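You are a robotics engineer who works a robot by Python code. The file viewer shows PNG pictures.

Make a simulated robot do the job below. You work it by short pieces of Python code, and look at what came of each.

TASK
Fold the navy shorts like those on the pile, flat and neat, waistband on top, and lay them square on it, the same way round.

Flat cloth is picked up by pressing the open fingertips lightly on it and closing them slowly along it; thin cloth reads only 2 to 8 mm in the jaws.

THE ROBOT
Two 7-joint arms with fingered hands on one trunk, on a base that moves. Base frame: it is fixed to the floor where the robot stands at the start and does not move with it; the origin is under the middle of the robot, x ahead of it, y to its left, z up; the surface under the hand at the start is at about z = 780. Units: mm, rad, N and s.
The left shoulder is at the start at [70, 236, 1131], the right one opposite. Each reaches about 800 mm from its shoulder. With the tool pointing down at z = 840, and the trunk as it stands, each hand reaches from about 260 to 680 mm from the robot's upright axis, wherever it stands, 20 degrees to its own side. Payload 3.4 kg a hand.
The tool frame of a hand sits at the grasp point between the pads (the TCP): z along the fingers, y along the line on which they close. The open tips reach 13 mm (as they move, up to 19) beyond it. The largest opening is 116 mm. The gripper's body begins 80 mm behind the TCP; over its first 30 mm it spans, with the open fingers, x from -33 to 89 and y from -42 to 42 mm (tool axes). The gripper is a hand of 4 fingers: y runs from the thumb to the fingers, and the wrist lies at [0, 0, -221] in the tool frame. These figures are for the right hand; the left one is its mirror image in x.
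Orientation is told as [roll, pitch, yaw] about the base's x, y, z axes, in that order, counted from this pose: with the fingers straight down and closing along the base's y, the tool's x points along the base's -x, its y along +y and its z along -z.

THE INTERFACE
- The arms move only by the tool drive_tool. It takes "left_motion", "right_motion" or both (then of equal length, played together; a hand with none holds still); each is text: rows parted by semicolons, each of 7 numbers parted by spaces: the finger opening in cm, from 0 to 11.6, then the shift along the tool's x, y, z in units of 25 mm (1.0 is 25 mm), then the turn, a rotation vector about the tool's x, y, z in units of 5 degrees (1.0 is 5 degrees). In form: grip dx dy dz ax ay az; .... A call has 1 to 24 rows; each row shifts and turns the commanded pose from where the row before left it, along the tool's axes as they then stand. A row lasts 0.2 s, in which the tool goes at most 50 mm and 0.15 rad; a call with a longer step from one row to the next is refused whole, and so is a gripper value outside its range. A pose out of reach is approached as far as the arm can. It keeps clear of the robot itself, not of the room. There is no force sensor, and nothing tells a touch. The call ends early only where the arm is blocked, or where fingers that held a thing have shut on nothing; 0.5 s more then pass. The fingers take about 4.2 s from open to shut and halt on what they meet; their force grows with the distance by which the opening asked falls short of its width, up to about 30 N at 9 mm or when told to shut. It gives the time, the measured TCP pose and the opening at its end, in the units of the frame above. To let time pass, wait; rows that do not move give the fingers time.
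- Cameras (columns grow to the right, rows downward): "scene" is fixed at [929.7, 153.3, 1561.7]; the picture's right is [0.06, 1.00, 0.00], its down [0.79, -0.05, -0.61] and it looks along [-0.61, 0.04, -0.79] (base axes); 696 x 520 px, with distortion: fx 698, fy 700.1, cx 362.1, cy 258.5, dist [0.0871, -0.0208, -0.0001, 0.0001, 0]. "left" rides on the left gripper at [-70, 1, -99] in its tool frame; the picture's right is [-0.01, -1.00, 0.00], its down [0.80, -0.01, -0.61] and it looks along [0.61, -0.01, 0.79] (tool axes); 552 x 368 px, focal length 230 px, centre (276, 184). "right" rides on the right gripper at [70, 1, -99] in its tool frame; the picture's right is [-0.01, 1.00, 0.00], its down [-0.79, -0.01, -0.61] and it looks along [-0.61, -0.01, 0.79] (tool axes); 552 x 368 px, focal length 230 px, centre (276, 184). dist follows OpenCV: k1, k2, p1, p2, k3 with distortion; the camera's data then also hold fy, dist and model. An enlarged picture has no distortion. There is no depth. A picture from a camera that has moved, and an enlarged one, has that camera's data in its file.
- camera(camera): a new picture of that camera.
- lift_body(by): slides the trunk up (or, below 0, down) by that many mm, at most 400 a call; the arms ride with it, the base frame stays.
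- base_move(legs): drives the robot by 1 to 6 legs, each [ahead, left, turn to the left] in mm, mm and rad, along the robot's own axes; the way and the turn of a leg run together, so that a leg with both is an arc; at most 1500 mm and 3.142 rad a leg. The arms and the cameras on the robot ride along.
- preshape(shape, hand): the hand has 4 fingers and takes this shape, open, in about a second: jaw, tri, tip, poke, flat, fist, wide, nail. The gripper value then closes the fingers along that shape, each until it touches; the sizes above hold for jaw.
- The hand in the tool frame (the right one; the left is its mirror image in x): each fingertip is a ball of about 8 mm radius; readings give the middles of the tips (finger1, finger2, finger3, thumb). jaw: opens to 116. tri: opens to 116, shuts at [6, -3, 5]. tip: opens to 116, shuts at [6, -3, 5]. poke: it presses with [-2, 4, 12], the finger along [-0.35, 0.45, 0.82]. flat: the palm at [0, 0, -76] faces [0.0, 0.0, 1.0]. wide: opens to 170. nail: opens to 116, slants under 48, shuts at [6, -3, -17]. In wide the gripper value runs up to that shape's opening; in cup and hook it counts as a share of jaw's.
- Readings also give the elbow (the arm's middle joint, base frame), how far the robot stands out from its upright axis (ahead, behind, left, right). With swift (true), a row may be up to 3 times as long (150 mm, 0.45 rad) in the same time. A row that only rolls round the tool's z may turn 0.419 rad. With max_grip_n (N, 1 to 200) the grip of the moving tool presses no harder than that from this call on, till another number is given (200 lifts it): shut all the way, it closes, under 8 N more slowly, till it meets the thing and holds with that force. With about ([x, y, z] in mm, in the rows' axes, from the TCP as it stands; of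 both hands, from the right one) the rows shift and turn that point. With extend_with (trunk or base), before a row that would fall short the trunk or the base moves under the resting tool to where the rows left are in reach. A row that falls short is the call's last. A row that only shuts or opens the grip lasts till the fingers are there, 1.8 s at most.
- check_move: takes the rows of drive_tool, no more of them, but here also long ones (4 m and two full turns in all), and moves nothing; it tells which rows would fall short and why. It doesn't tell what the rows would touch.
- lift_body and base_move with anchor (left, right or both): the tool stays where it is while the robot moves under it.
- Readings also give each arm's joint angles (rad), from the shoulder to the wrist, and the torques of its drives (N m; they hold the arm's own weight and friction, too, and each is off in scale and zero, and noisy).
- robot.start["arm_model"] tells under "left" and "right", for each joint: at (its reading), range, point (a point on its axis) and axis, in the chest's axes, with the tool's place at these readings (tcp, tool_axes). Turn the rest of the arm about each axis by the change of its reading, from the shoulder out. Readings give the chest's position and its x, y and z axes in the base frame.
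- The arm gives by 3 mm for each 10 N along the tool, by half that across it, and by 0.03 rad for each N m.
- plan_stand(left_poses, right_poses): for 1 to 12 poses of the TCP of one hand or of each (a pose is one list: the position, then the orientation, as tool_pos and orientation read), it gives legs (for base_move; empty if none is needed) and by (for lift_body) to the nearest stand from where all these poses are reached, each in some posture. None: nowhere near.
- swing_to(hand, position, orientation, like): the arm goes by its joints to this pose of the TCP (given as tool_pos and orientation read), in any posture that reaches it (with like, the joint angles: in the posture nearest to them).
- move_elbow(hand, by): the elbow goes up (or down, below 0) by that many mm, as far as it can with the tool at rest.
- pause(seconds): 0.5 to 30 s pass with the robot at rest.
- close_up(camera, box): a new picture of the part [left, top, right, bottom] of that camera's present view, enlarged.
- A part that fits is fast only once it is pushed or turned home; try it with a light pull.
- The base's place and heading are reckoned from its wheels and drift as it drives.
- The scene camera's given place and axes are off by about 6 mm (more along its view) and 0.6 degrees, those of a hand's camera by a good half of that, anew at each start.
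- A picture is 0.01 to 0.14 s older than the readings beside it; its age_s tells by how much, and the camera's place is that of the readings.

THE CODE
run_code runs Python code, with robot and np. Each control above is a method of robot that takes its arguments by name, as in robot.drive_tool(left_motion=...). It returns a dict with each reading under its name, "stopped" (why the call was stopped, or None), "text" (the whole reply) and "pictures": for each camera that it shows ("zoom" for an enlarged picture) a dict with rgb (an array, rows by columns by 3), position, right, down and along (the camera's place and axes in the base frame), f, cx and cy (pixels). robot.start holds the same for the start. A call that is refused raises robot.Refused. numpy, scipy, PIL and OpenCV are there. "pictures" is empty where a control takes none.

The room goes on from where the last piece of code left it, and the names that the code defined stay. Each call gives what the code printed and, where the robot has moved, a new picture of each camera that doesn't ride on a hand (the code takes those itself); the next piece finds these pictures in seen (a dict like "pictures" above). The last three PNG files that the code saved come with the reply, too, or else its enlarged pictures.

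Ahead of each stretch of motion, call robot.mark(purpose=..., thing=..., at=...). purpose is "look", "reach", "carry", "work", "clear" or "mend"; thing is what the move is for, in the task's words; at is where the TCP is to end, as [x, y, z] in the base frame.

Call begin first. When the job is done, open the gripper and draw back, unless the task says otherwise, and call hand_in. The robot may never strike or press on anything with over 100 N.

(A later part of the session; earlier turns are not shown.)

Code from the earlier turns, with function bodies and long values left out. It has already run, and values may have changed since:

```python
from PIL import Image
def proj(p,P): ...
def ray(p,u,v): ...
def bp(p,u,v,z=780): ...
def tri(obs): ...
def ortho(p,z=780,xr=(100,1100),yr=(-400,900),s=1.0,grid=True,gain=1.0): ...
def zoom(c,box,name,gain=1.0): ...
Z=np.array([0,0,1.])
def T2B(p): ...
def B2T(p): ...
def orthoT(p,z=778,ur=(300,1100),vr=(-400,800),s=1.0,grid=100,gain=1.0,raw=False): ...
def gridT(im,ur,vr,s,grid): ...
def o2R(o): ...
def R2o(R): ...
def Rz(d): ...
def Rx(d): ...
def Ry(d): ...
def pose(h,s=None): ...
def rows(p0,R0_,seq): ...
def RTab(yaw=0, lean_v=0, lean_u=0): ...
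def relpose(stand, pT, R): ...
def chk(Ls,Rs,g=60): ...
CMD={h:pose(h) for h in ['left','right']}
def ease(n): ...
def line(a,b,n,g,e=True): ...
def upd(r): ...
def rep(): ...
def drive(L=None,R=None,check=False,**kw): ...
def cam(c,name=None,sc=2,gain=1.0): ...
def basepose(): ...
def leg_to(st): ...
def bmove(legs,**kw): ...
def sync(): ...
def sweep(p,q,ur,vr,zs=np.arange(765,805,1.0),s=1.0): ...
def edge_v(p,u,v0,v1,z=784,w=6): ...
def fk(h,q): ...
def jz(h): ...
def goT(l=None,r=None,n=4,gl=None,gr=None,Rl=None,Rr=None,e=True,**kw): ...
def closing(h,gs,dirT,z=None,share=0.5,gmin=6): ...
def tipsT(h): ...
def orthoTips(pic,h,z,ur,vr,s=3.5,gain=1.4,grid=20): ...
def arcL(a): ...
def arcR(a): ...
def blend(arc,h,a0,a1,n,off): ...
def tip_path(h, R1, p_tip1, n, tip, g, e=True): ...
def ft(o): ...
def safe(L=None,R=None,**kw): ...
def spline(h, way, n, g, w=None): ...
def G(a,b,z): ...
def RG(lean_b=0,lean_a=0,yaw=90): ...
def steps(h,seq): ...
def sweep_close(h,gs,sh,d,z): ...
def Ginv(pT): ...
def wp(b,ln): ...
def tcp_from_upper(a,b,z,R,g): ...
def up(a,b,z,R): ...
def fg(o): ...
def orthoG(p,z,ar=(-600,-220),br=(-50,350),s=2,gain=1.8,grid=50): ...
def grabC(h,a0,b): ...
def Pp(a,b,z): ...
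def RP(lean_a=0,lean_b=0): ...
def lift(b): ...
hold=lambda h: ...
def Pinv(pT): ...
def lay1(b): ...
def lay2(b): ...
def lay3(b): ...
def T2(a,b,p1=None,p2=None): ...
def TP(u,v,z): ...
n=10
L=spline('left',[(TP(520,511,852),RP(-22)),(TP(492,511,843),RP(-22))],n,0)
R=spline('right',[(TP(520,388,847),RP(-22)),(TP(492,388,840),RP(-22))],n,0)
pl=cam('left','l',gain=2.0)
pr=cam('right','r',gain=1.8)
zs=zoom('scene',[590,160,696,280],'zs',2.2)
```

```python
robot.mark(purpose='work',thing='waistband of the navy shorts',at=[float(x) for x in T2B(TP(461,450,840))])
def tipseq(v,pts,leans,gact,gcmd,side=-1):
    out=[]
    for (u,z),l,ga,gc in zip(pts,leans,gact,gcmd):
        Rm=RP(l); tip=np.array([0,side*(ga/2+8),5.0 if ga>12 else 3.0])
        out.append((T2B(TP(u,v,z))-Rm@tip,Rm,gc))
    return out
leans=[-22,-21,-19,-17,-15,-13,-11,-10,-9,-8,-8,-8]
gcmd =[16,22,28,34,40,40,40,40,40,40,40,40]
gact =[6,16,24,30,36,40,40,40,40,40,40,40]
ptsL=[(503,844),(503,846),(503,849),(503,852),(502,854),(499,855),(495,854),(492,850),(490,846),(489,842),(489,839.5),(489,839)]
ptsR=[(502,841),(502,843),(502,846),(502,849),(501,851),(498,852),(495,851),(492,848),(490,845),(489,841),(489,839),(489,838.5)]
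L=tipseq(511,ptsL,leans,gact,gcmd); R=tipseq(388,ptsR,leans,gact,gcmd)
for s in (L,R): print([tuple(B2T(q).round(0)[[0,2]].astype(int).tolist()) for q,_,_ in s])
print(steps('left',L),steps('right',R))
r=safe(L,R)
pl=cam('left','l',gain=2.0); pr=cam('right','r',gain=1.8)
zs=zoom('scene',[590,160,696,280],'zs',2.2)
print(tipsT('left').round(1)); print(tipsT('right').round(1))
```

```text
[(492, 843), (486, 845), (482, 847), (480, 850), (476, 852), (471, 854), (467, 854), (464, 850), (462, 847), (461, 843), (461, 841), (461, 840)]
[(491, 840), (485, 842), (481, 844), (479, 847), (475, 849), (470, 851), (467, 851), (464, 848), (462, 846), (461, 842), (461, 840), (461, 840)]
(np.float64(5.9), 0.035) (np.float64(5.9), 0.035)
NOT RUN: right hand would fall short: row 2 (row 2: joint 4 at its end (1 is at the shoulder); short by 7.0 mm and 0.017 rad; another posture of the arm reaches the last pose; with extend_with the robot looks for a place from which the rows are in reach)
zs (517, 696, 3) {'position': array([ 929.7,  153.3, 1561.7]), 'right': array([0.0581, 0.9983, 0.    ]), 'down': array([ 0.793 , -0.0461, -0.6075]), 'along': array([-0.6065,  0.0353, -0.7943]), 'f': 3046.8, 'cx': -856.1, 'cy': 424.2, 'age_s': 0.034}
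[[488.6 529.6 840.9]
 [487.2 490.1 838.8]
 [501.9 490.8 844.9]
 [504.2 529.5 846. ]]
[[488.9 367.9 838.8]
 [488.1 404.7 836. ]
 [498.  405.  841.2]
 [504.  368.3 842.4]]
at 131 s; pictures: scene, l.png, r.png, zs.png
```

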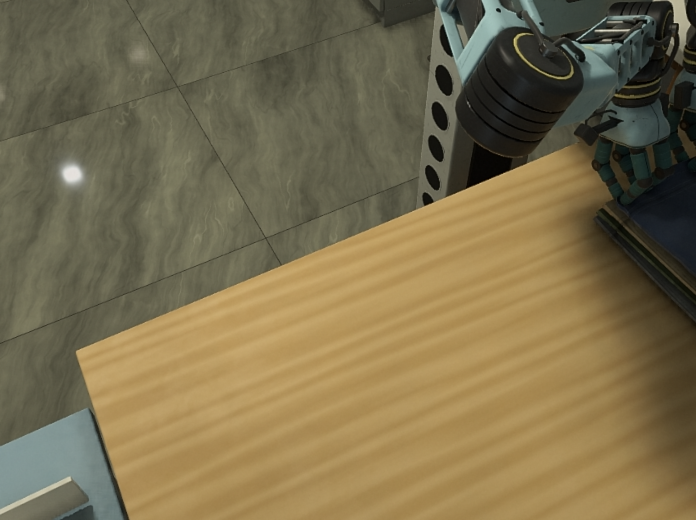

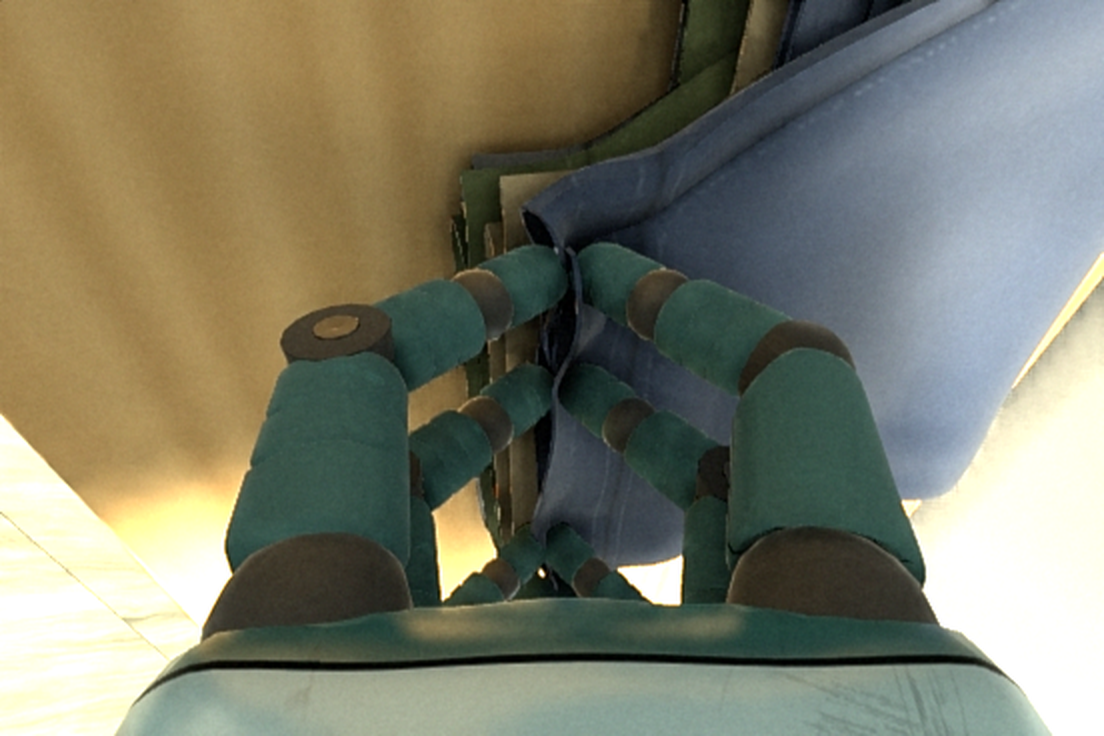

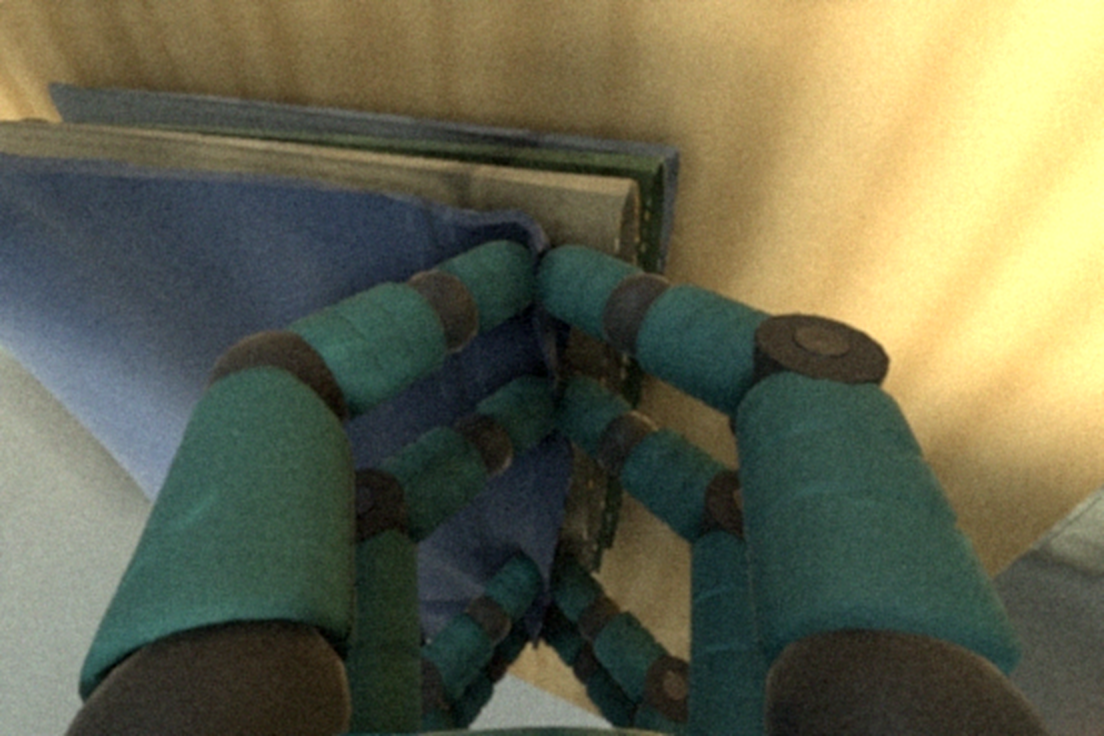

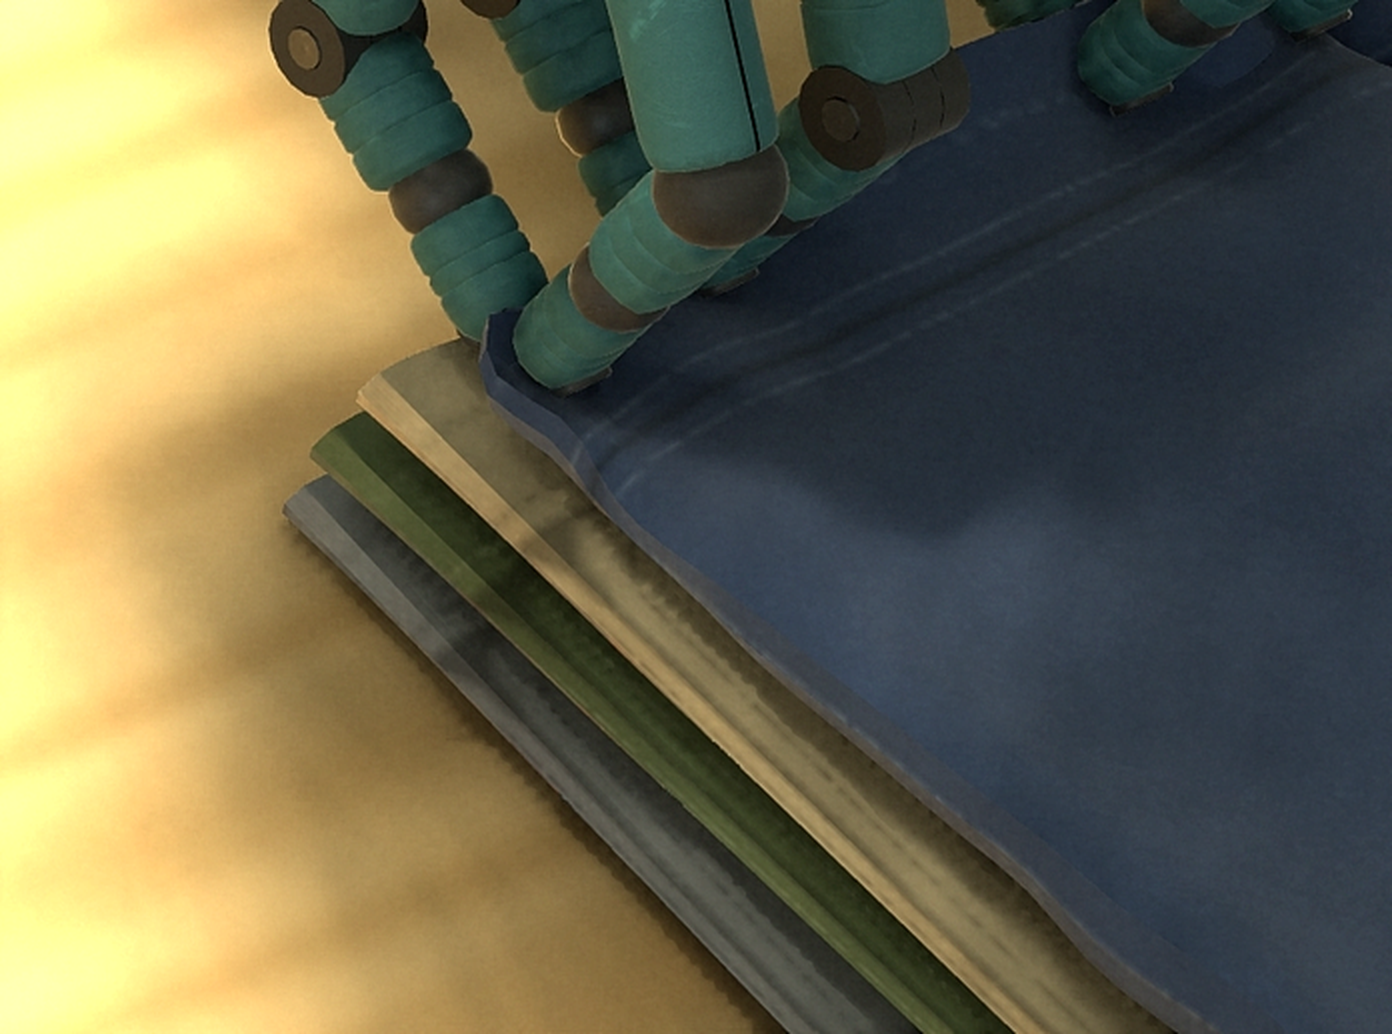

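```python
leans=[-20,-16,-12,-8,-5,-2,0,1,2,2,2,2]
L=tipseq(511,ptsL,leans,gact,gcmd); R=tipseq(388,ptsR,leans,gact,gcmd)
print(steps('left',L),steps('right',R))
r=safe(L,R)
pl=cam('left','l',gain=2.0); pr=cam('right','r',gain=1.8)
zs=zoom('scene',[590,160,696,280],'zs',2.2)
print(tipsT('left').round(1)); print(tipsT('right').round(1))
```

```text
(np.float64(6.3), 0.07) (np.float64(6.3), 0.07)
t 137.7 stopped None base [185.7 460.3] 1.2 chest z 1132.5
left T [462.6 509.3 846.5] err [ 1.4 -1.3  1.5] [ 0.01 -0.51  0.11] grip 40.0 tips [[-20.3, 26.9, 4.8], [18.9, 28.0, 5.0], [19.3, -27.9, 4.9], [-19.4, -28.1, 3.7]]
   q [2.044, 0.295, -2.157, 2.283, -1.447, 0.953, 1.803] tau [7.14, 0.2, 3.98, -0.2, 0.21, -0.32, 0.02] elb [ 496.  759. 1241.]
right T [460.7 386.  845.3] err [-0.5 -1.6  0.8] [-0.11  0.   -0.18] grip 39.6 tips [[18.5, 28.6, 4.9], [-19.0, 28.2, 5.5], [-18.6, -27.7, 5.2], [18.9, -27.4, 4.8]]
   q [1.607, 0.635, -1.855, 2.379, 1.431, -1.363, -1.384] tau [9.25, -0.95, 4.75, -0.1, -0.03, 0.07, 0.1] elb [ 498.   91. 1133.]
zs (517, 696, 3) {'position': array([ 929.7,  153.3, 1561.7]), 'right': array([0.0581, 0.9983, 0.    ]), 'down': array([ 0.793 , -0.0461, -0.6075]), 'along': array([-0.6065,  0.0353, -0.7943]), 'f': 3046.8, 'cx': -856.1, 'cy': 424.2, 'age_s': 0.048}
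[[435.3 529.2 842.4]
 [434.8 490.  842.2]
 [490.7 490.5 840.9]
 [490.3 529.2 842.1]]
[[432.1 367.2 841.4]
 [432.1 404.7 840.8]
 [488.  404.9 839.1]
 [488.1 367.4 839.6]]
at 138 s; pictures: scene, l.png, r.png, zs.png
```

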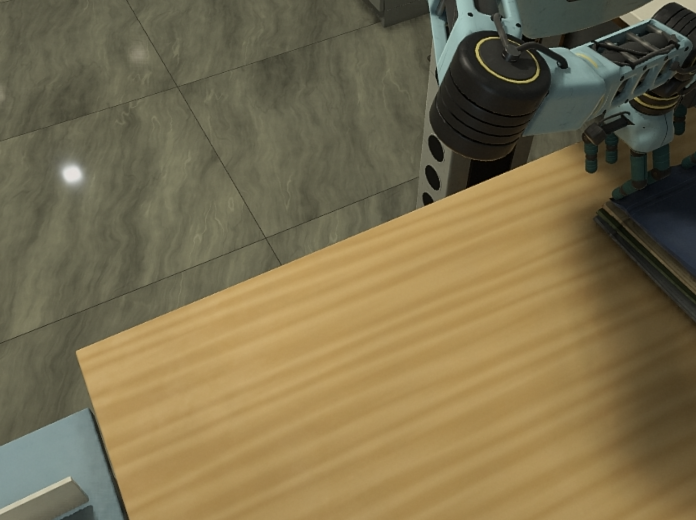

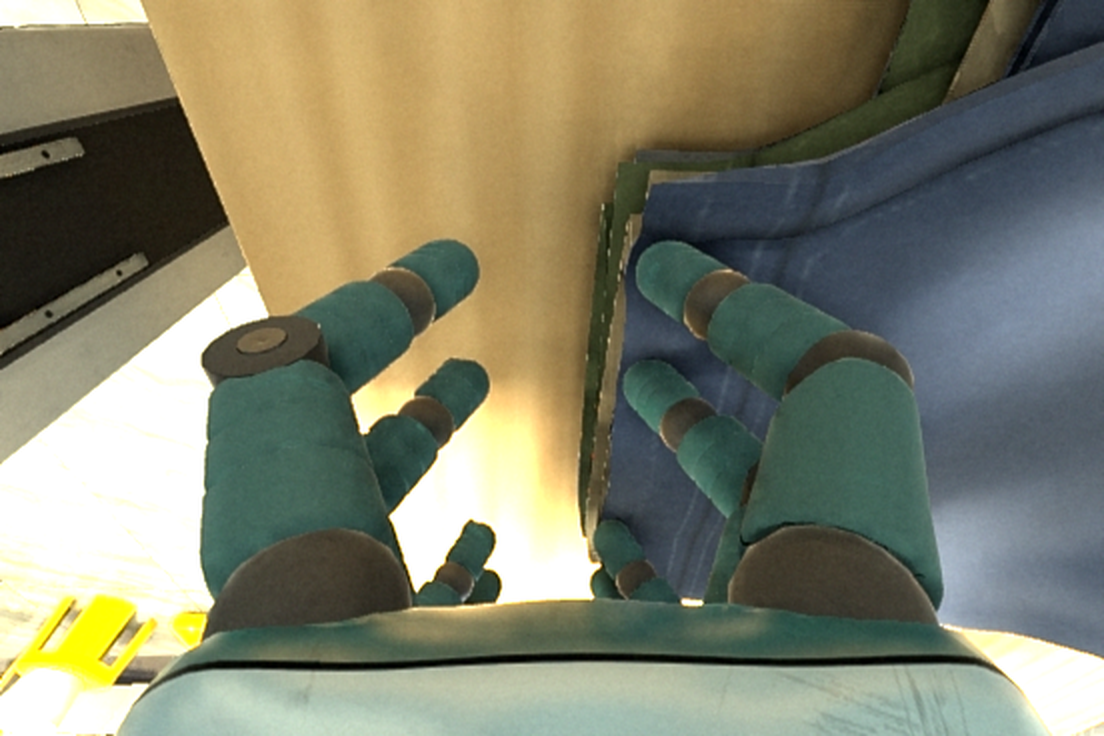

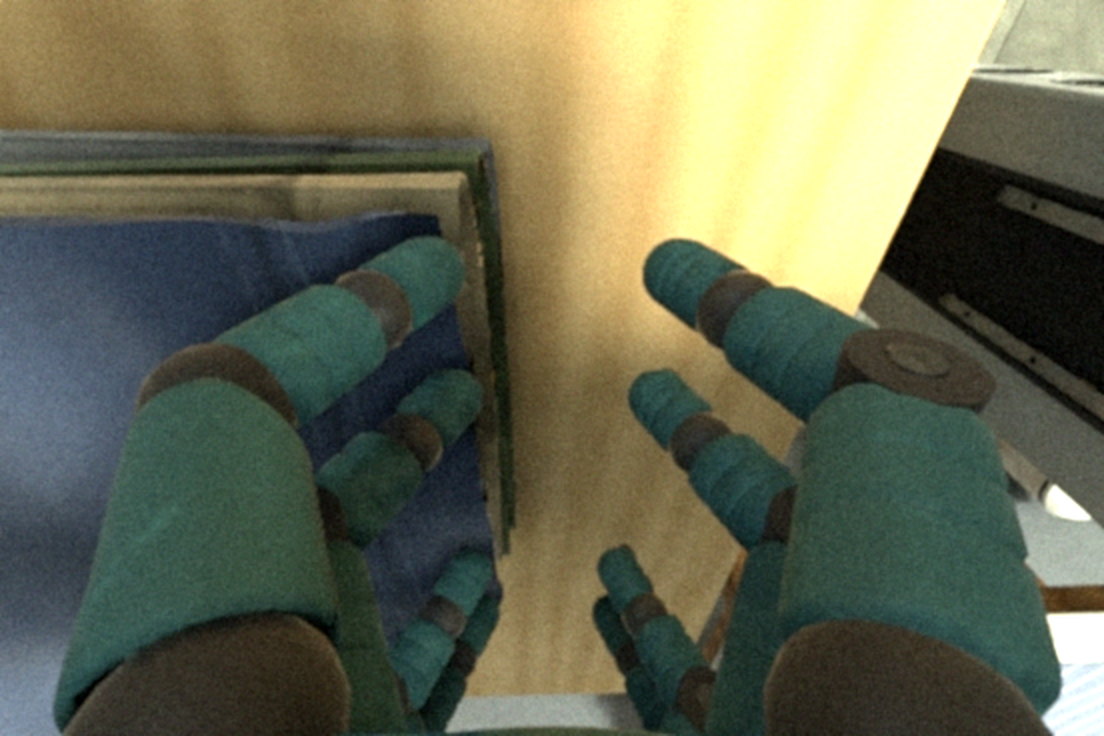

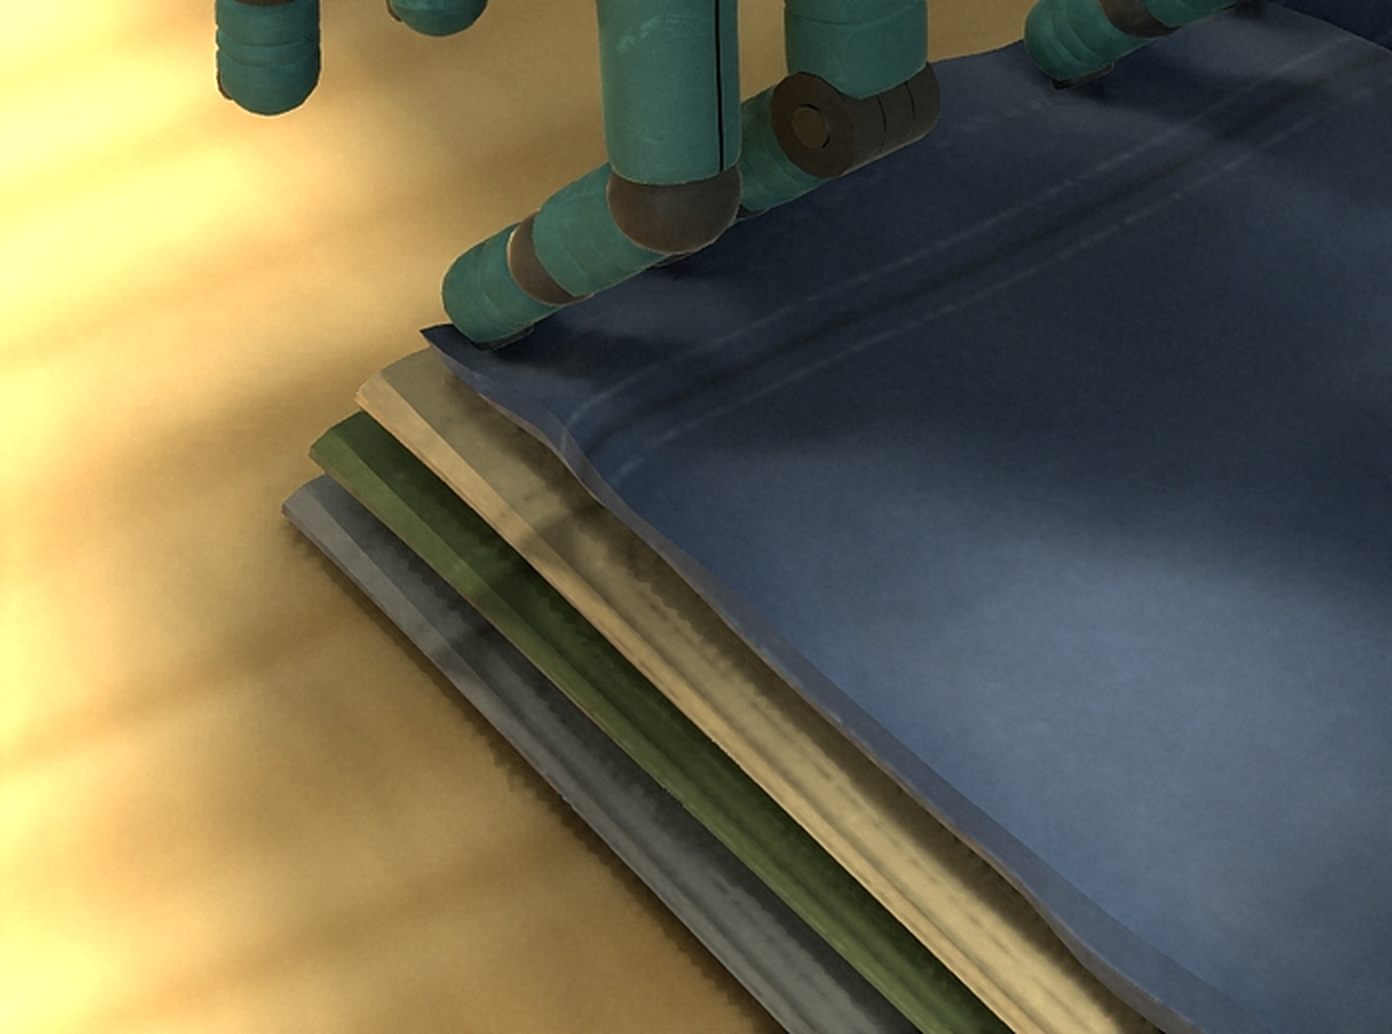

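```python
L=[(CMD['left'][0]-Z*d,CMD['left'][1],40) for d in (1,1.5,1.5,1.5)]
R=[(CMD['right'][0]-Z*d,CMD['right'][1],40) for d in (1.2,2.2,2.2,2.2)]
r=safe(L,R)
robot.mark(purpose='clear',thing='navy shorts',at=[float(x) for x in T2B(TP(590,480,990))])
n=12
gs=[40,40]+list(np.linspace(46,105,10))
L=spline('left',[(TP(461,511,875),RP(2)),(TP(505,535,950),RP(1)),(TP(590,580,990),RP(0))],n,gs)
R=spline('right',[(TP(461,388,875),RP(2)),(TP(505,385,950),RP(1)),(TP(590,380,990),RP(0))],n,gs)
print(steps('left',L),steps('right',R))
r=safe(L,R)
pl=cam('left','l',gain=1.6); pr=cam('right','r',gain=1.5)
zs=zoom('scene',[590,160,696,330],'zs',2.0)
```

```text
t 139.3 stopped None base [185.7 460.3] 1.2 chest z 1132.5
left T [462.4 509.3 845.9] err [ 1.2 -1.3  2.4] [ 0.01 -0.68  0.11] grip 39.6 tips [[-20.3, 26.9, 4.8], [18.9, 28.0, 5.0], [19.3, -27.9, 4.9], [-18.7, -27.5, 4.5]]
   q [2.042, 0.295, -2.161, 2.285, -1.452, 0.951, 1.806] tau [6.75, -0.19, 3.07, -0.13, 0.18, -0.15, 0.06] elb [ 496.  759. 1240.]
right T [460.8 385.9 844.6] err [-0.4 -1.7  2.3] [-0.11 -0.23 -0.23] grip 40.0 tips [[18.5, 28.6, 4.9], [-19.0, 28.2, 5.5], [-18.6, -27.7, 5.2], [18.9, -27.4, 4.8]]
   q [1.606, 0.632, -1.859, 2.377, 1.426, -1.363, -1.381] tau [8.59, -1.22, 4.03, -0.41, 0.04, 0.21, 0.07] elb [ 499.   91. 1133.]
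(np.float64(29.4), 0.005) (np.float64(27.9), 0.005)
t 142.6 stopped None base [185.7 460.3] 1.2 chest z 1131.6
left T [590.1 579.1 990.1] err [ 0.1 -0.9  0.1] [-0.    0.17 -0.01] grip 105.1 tips [[-19.0, 61.2, 4.9], [19.2, 61.5, 5.0], [19.4, -60.3, 4.8], [-18.1, -60.6, 5.1]]
   q [2.206, 0.639, -2.002, 1.976, -1.114, 1.368, 1.175] tau [9.3, -1.45, 5.84, -2.7, -0.1, -0.11, 0.11] elb [ 444.  844. 1261.]
right T [588.9 378.2 990.1] err [-1.1 -1.8  0.1] [-0.23 -0.12 -0.01] grip 106.6 tips [[18.8, 60.9, 4.5], [-19.3, 60.5, 5.1], [-19.3, -60.8, 4.4], [17.8, -61.3, 4.5]]
   q [1.831, 0.641, -1.59, 1.963, 1.812, -1.62, -1.81] tau [11.73, 0.0, 6.56, -2.17, -0.21, 0.02, 0.14] elb [ 490.   90. 1192.]
zs (517, 696, 3) {'position': array([ 929.7,  153.3, 1561.7]), 'right': array([0.0581, 0.9983, 0.    ]), 'down': array([ 0.793 , -0.0461, -0.6075]), 'along': array([-0.6065,  0.0353, -0.7943]), 'f': 2151.1, 'cx': -399.8, 'cy': 299.5, 'age_s': 0.03}
at 143 s; pictures: scene, l.png, r.png, zs.png
```

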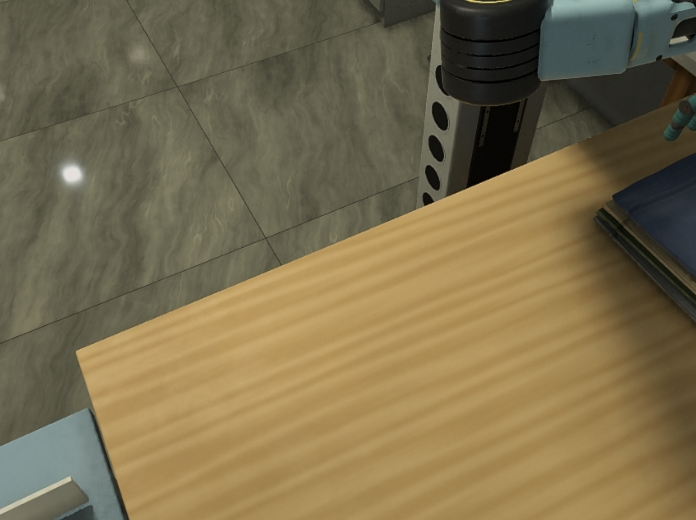

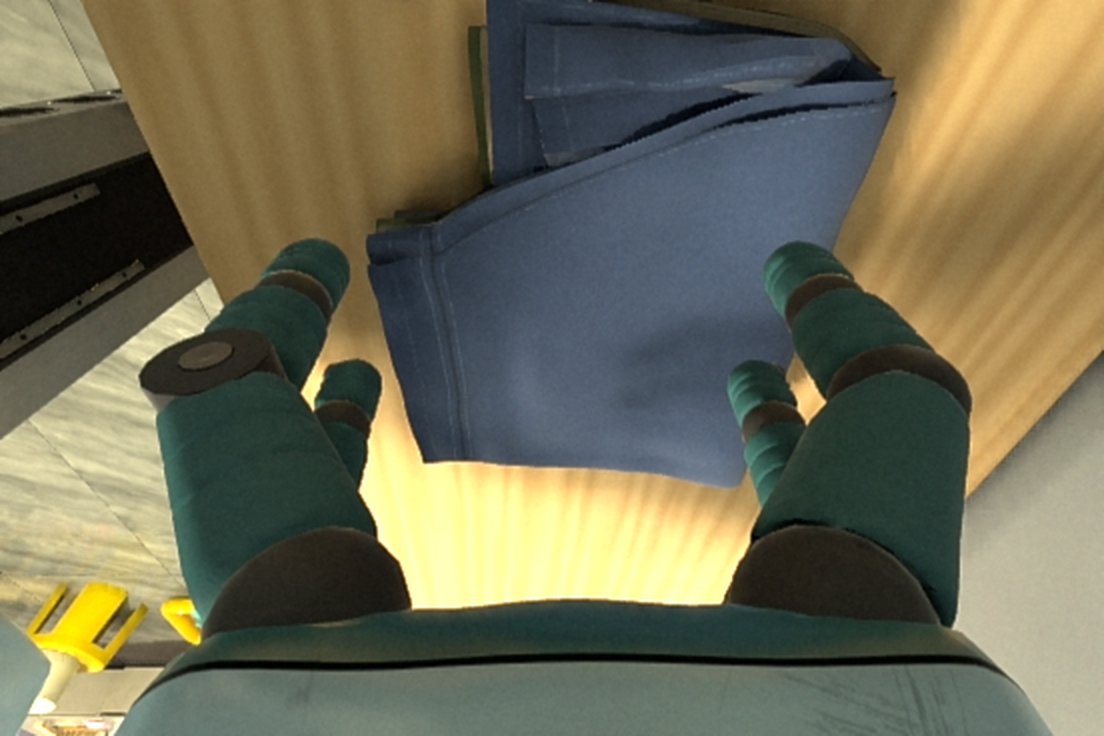

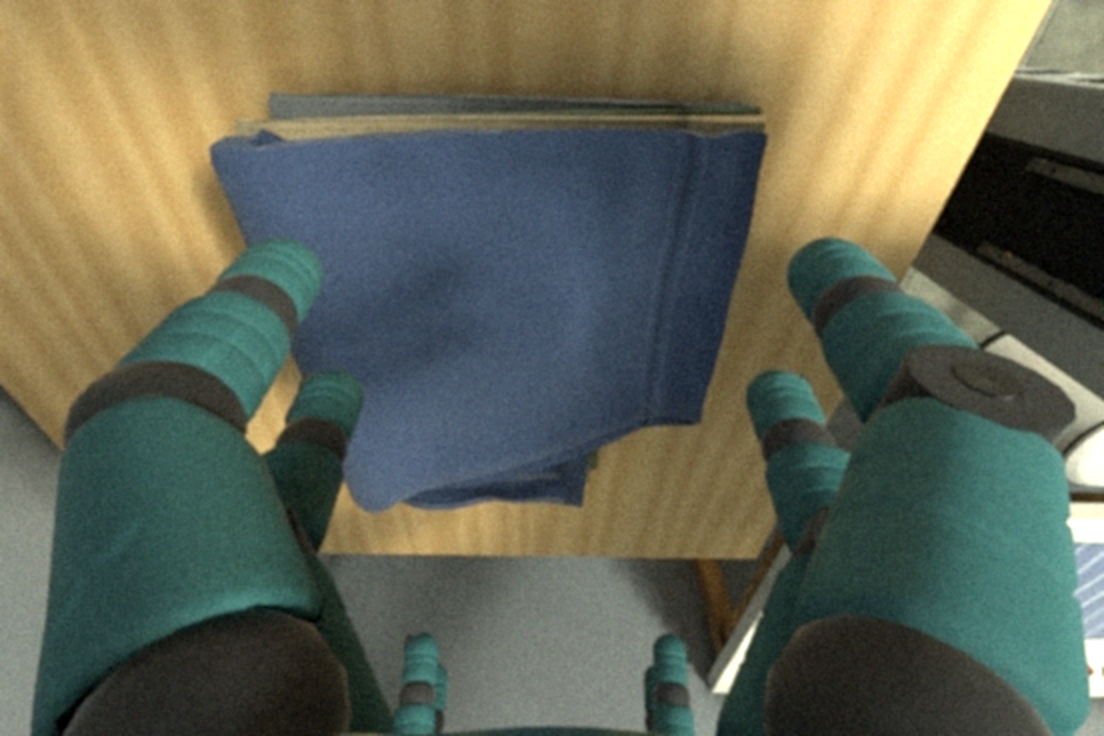

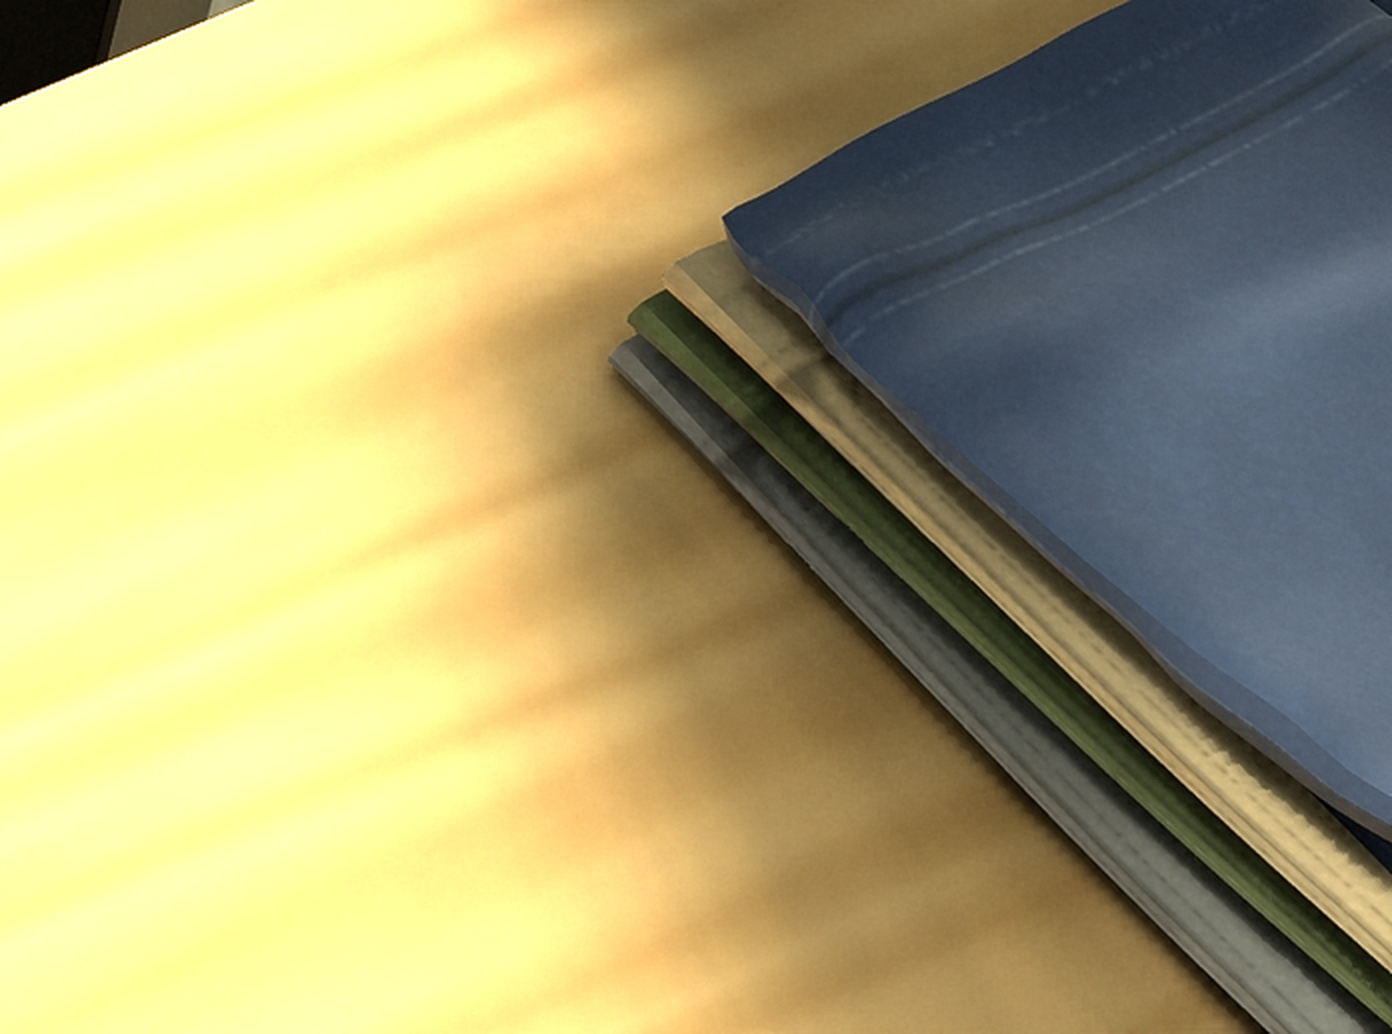

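```python
PL2,PR2=pl,pr
zl=zoom('left',[340,0,470,90],'zl',2.2)
zr=zoom('right',[90,30,220,120],'zr',1.8)
zl3=zoom('left',[230,0,400,120],'zl3',2.2)
print('far-left',T2((896,95),(362,507)))
print('far-right',T2((738,487),(211,152)))
print('waist right',T2((424,462),(766,135)))
print('waist left L',T2((368,265),(700,423)))
print('seam right',T2((464,460),(698,133)))
print('seam left',T2((436,256),(648,424)))
```

```text
zl (368, 552, 3) {'position': array([ 258.5,  837.8, 1089.6]), 'right': array([ 0.8968,  0.4423, -0.0023]), 'down': array([ 0.3532, -0.713 ,  0.6058]), 'along': array([ 0.2663, -0.5441, -0.7956]), 'f': 939.5, 'cx': -251.5, 'cy': 752.4, 'age_s': 0.027}
zr (368, 552, 3) {'position': array([ 403.8,  528.9, 1088.9]), 'right': array([-0.9048, -0.426 , -0.0018]), 'down': array([-0.34  ,  0.7196,  0.6055]), 'along': array([-0.2566,  0.5484, -0.7958]), 'f': 939.5, 'cx': 770.8, 'cy': 629.7, 'age_s': 0.033}
zl3 (368, 552, 3) {'position': array([ 258.5,  837.8, 1089.6]), 'right': array([ 0.8968,  0.4423, -0.0023]), 'down': array([ 0.3532, -0.713 ,  0.6058]), 'along': array([ 0.2663, -0.5441, -0.7956]), 'f': 704.7, 'cx': 156.4, 'cy': 564.3, 'age_s': 0.027}
far-left (array([741.4, 626.5, 858. ]), [array([3.6, 0.3]), array([ 1.7, -0.7])])
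far-right (array([743.9, 358.3, 858.9]), [array([2., 1.]), array([ 4. , -0.4])])
waist right (array([485.5, 354.7, 834.7]), [array([-1.7,  0.5]), array([-2.9, -0.2])])
waist left L (array([485.4, 537.8, 851. ]), [array([-1.9,  0.3]), array([-1.4, -0.4])])
seam right (array([518.3, 354.6, 831.4]), [array([-1.5,  0.3]), array([-2.4, -0.1])])
seam left (array([522.3, 542.5, 847.5]), [array([-2.7,  0.3]), array([-2. , -0.3])])
at 143 s; pictures: zl.png, zr.png, zl3.png
```

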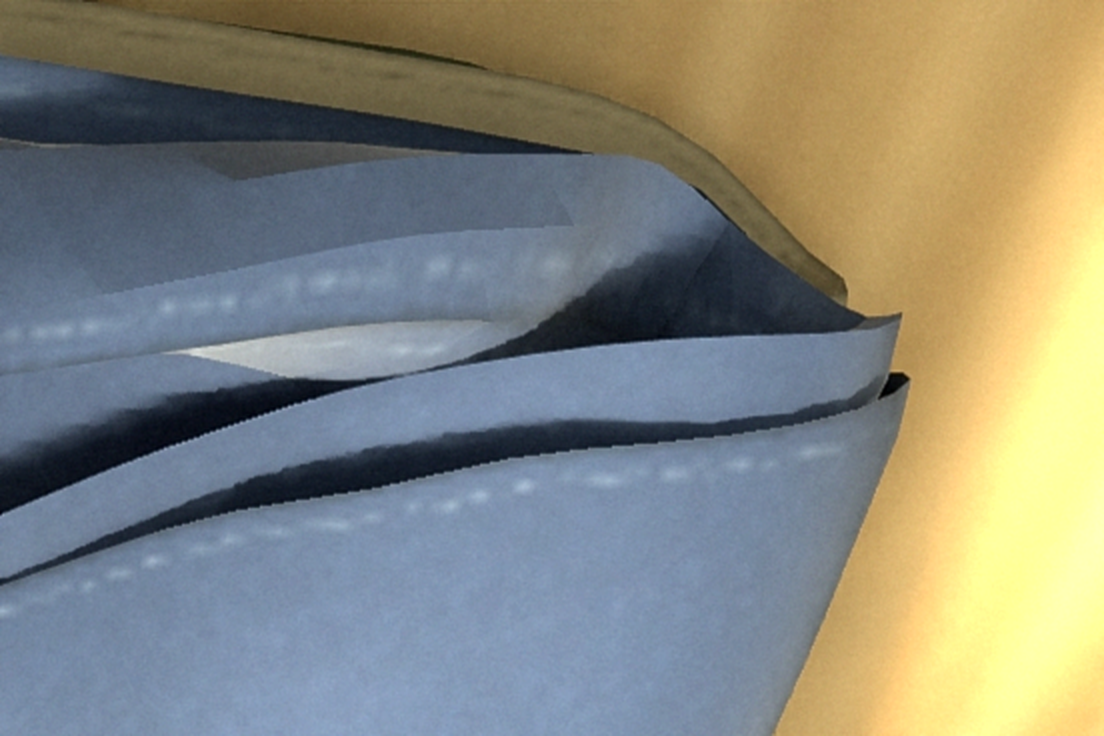

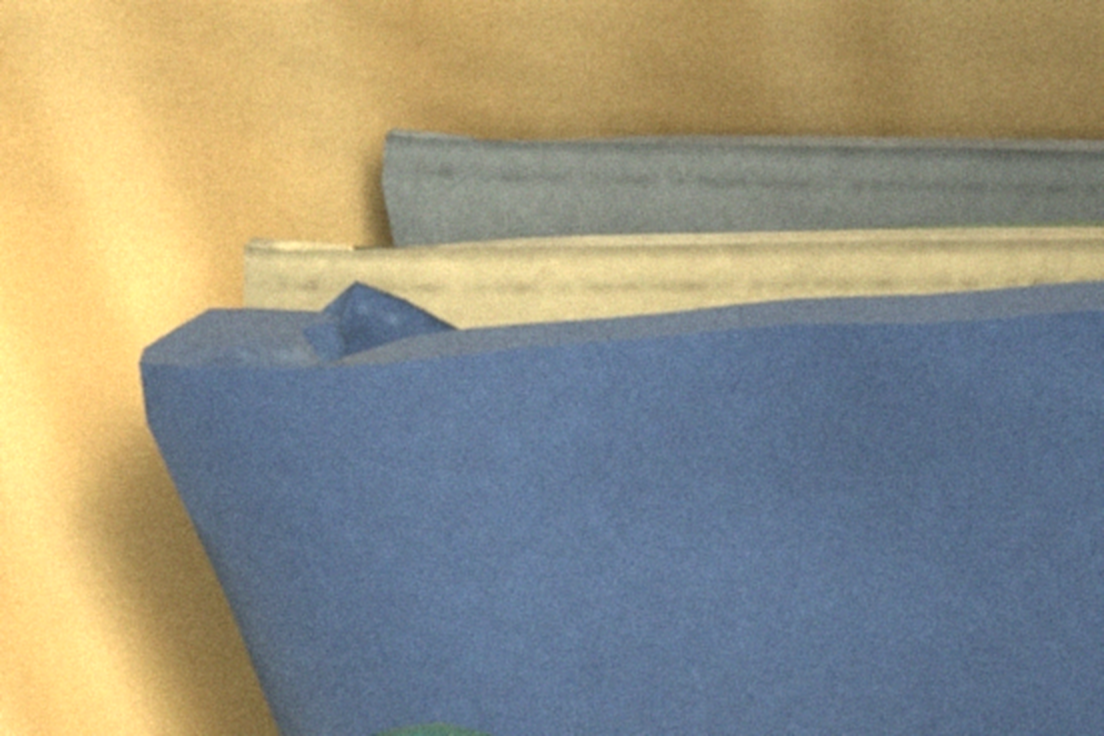

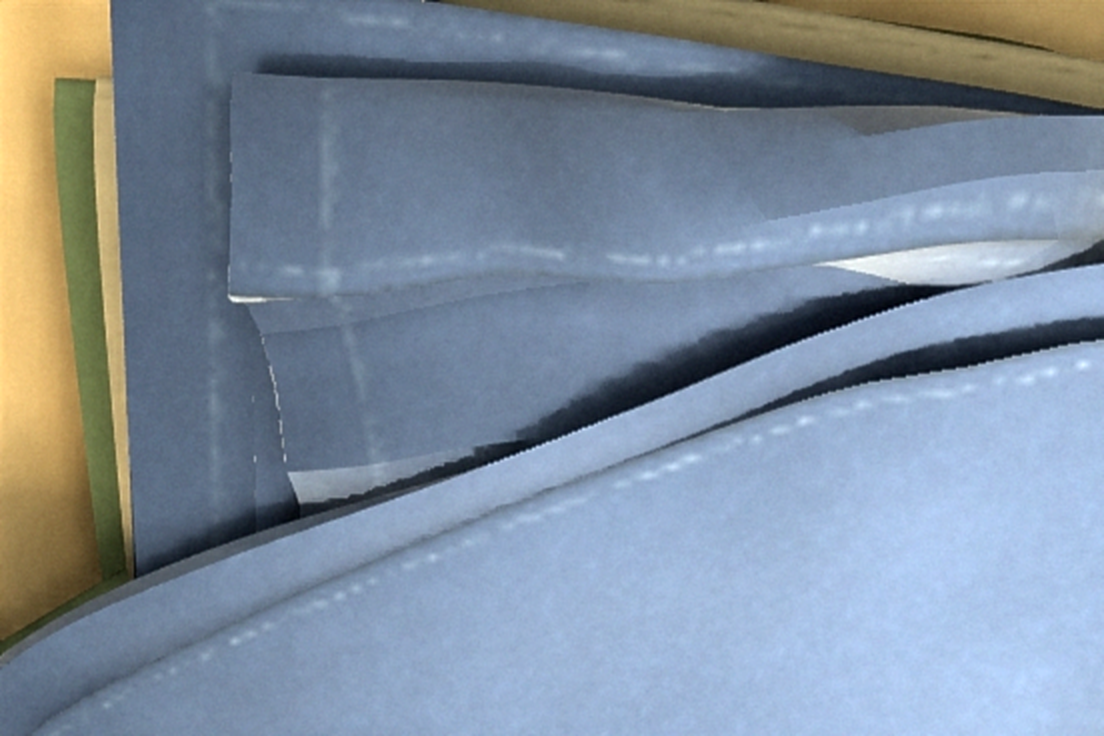

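```python
def curve_match(cl,cr,p1,p2,n=9):
    cl=np.array(cl,float)/2; cr=np.array(cr,float)/2
    def dens(c,m):
        s=np.r_[0,np.cumsum(np.linalg.norm(np.diff(c,axis=0),axis=1))]; t=np.linspace(0,s[-1],m)
        return np.stack([np.interp(t,s,c[:,0]),np.interp(t,s,c[:,1])],1)
    A=dens(cl,n); B=dens(cr,300)
    for a in A:
        best=min((tri([(p1,*a),(p2,*b)]) for b in B),key=lambda r:np.abs(r[1]).sum())
        print(B2T(best[0]).round(0),np.abs(best[1]).sum().round(1))
print('right edge')
curve_match([(424,462),(464,460),(520,464),(600,469),(660,476),(700,483),(738,487)],[(766,135),(698,134),(600,134),(500,134),(420,136),(350,140),(290,146),(211,152)],PL2,PR2)
print('left edge')
curve_match([(368,265),(436,256),(470,228),(520,205),(600,172),(680,143),(760,118),(830,104),(890,97)],[(700,423),(648,424),(600,438),(540,458),(480,475),(420,492),(385,508),(362,507)],PL2,PR2)
a=orthoT(PL2,z=845,ur=(440,820),vr=(310,700),s=1.6,grid=50,gain=1.8)
b=orthoT(PR2,z=849,ur=(440,820),vr=(310,700),s=1.6,grid=50,gain=1.6)
im=Image.new('RGB',(a.width*2,a.height)); im.paste(a,(0,0)); im.paste(b,(a.width,0)); im.save('o.png')
zr=zoom('right',[150,190,330,270],'zr',1.9)
```

```text
right edge
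[488. 355. 834.] 0.2
[520. 355. 831.] 0.3
[553. 355. 833.] 0.0
[586. 355. 835.] 0.0
[618. 355. 837.] 0.3
[651. 355. 840.] 0.0
[682. 356. 845.] 0.0
[712. 357. 853.] 0.1
[741. 358. 857.] 0.3
left edge
[488. 538. 851.] 0.1
[526. 544. 849.] 0.3
[558. 564. 844.] 0.2
[592. 580. 845.] 0.3
[624. 593. 846.] 0.1
[654. 604. 847.] 0.2
[682. 614. 849.] 0.2
[709. 622. 855.] 0.3
[735. 626. 860.] 0.2
zr (368, 552, 3) {'position': array([ 403.8,  528.9, 1088.9]), 'right': array([-0.9048, -0.426 , -0.0018]), 'down': array([-0.34  ,  0.7196,  0.6055]), 'along': array([-0.2566,  0.5484, -0.7958]), 'f': 704.7, 'cx': 386.4, 'cy': 42.9, 'age_s': 0.033}
at 143 s; pictures: o.png, zr.png
```

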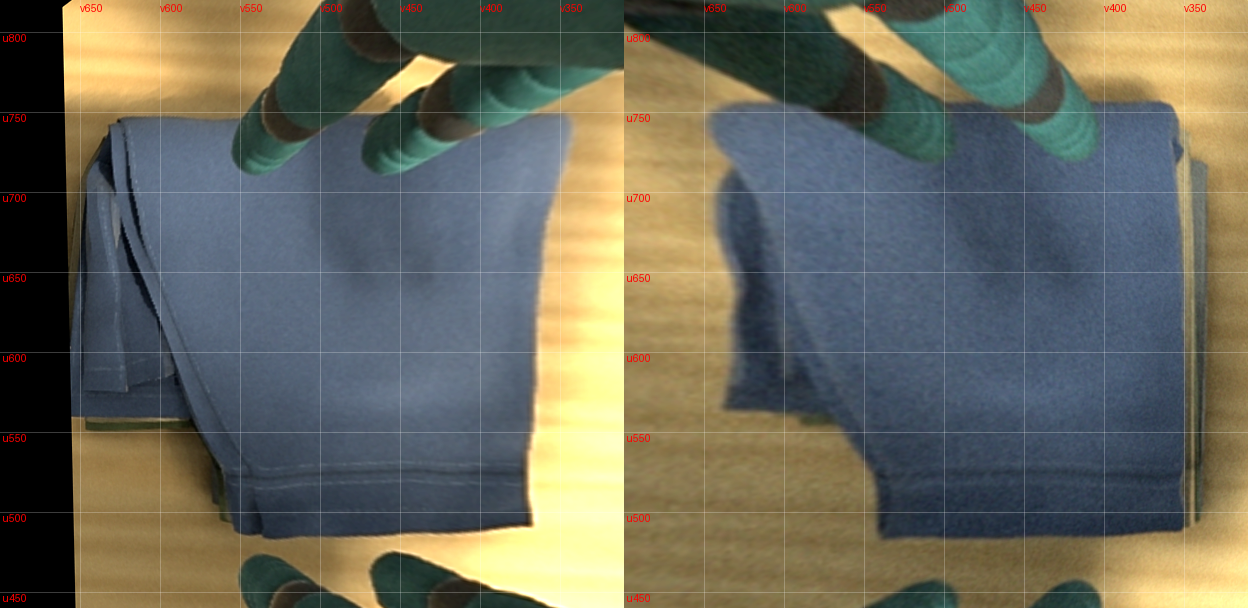

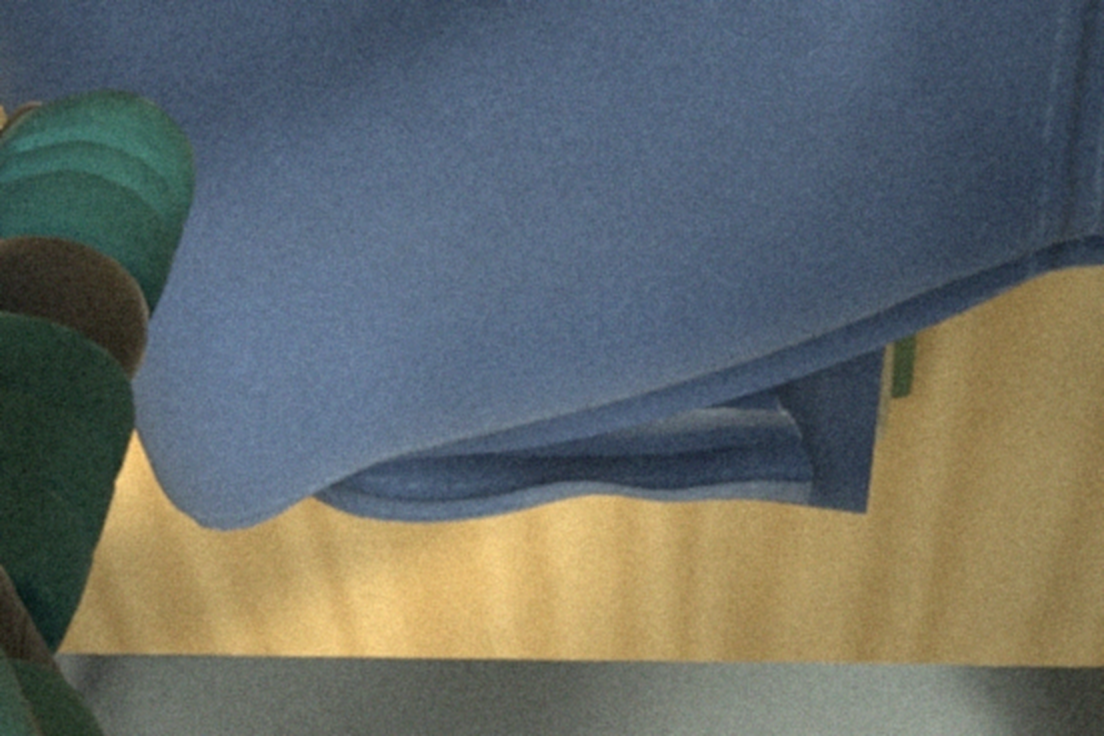

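```python
za=zoom('left',[240,0,330,90],'za',2.6)
zb=zoom('right',[225,215,305,260],'zb',2.4)
zc=zoom('left',[320,0,450,87],'zc',2.6)
```

```text
za (368, 552, 3) {'position': array([ 258.5,  837.8, 1089.6]), 'right': array([ 0.8968,  0.4423, -0.0023]), 'down': array([ 0.3532, -0.713 ,  0.6058]), 'along': array([ 0.2663, -0.5441, -0.7956]), 'f': 939.5, 'cx': 239.2, 'cy': 752.4, 'age_s': 0.027}
zb (368, 552, 3) {'position': array([ 403.8,  528.9, 1088.9]), 'right': array([-0.9048, -0.426 , -0.0018]), 'down': array([-0.34  ,  0.7196,  0.6055]), 'along': array([-0.2566,  0.5484, -0.7958]), 'f': 1585.5, 'cx': 351.9, 'cy': -185.2, 'age_s': 0.033}
zc (368, 552, 3) {'position': array([ 258.5,  837.8, 1089.6]), 'right': array([ 0.8968,  0.4423, -0.0023]), 'down': array([ 0.3532, -0.713 ,  0.6058]), 'along': array([ 0.2663, -0.5441, -0.7956]), 'f': 971.9, 'cx': -185.1, 'cy': 778.3, 'age_s': 0.027}
at 143 s; pictures: za.png, zb.png, zc.png
```

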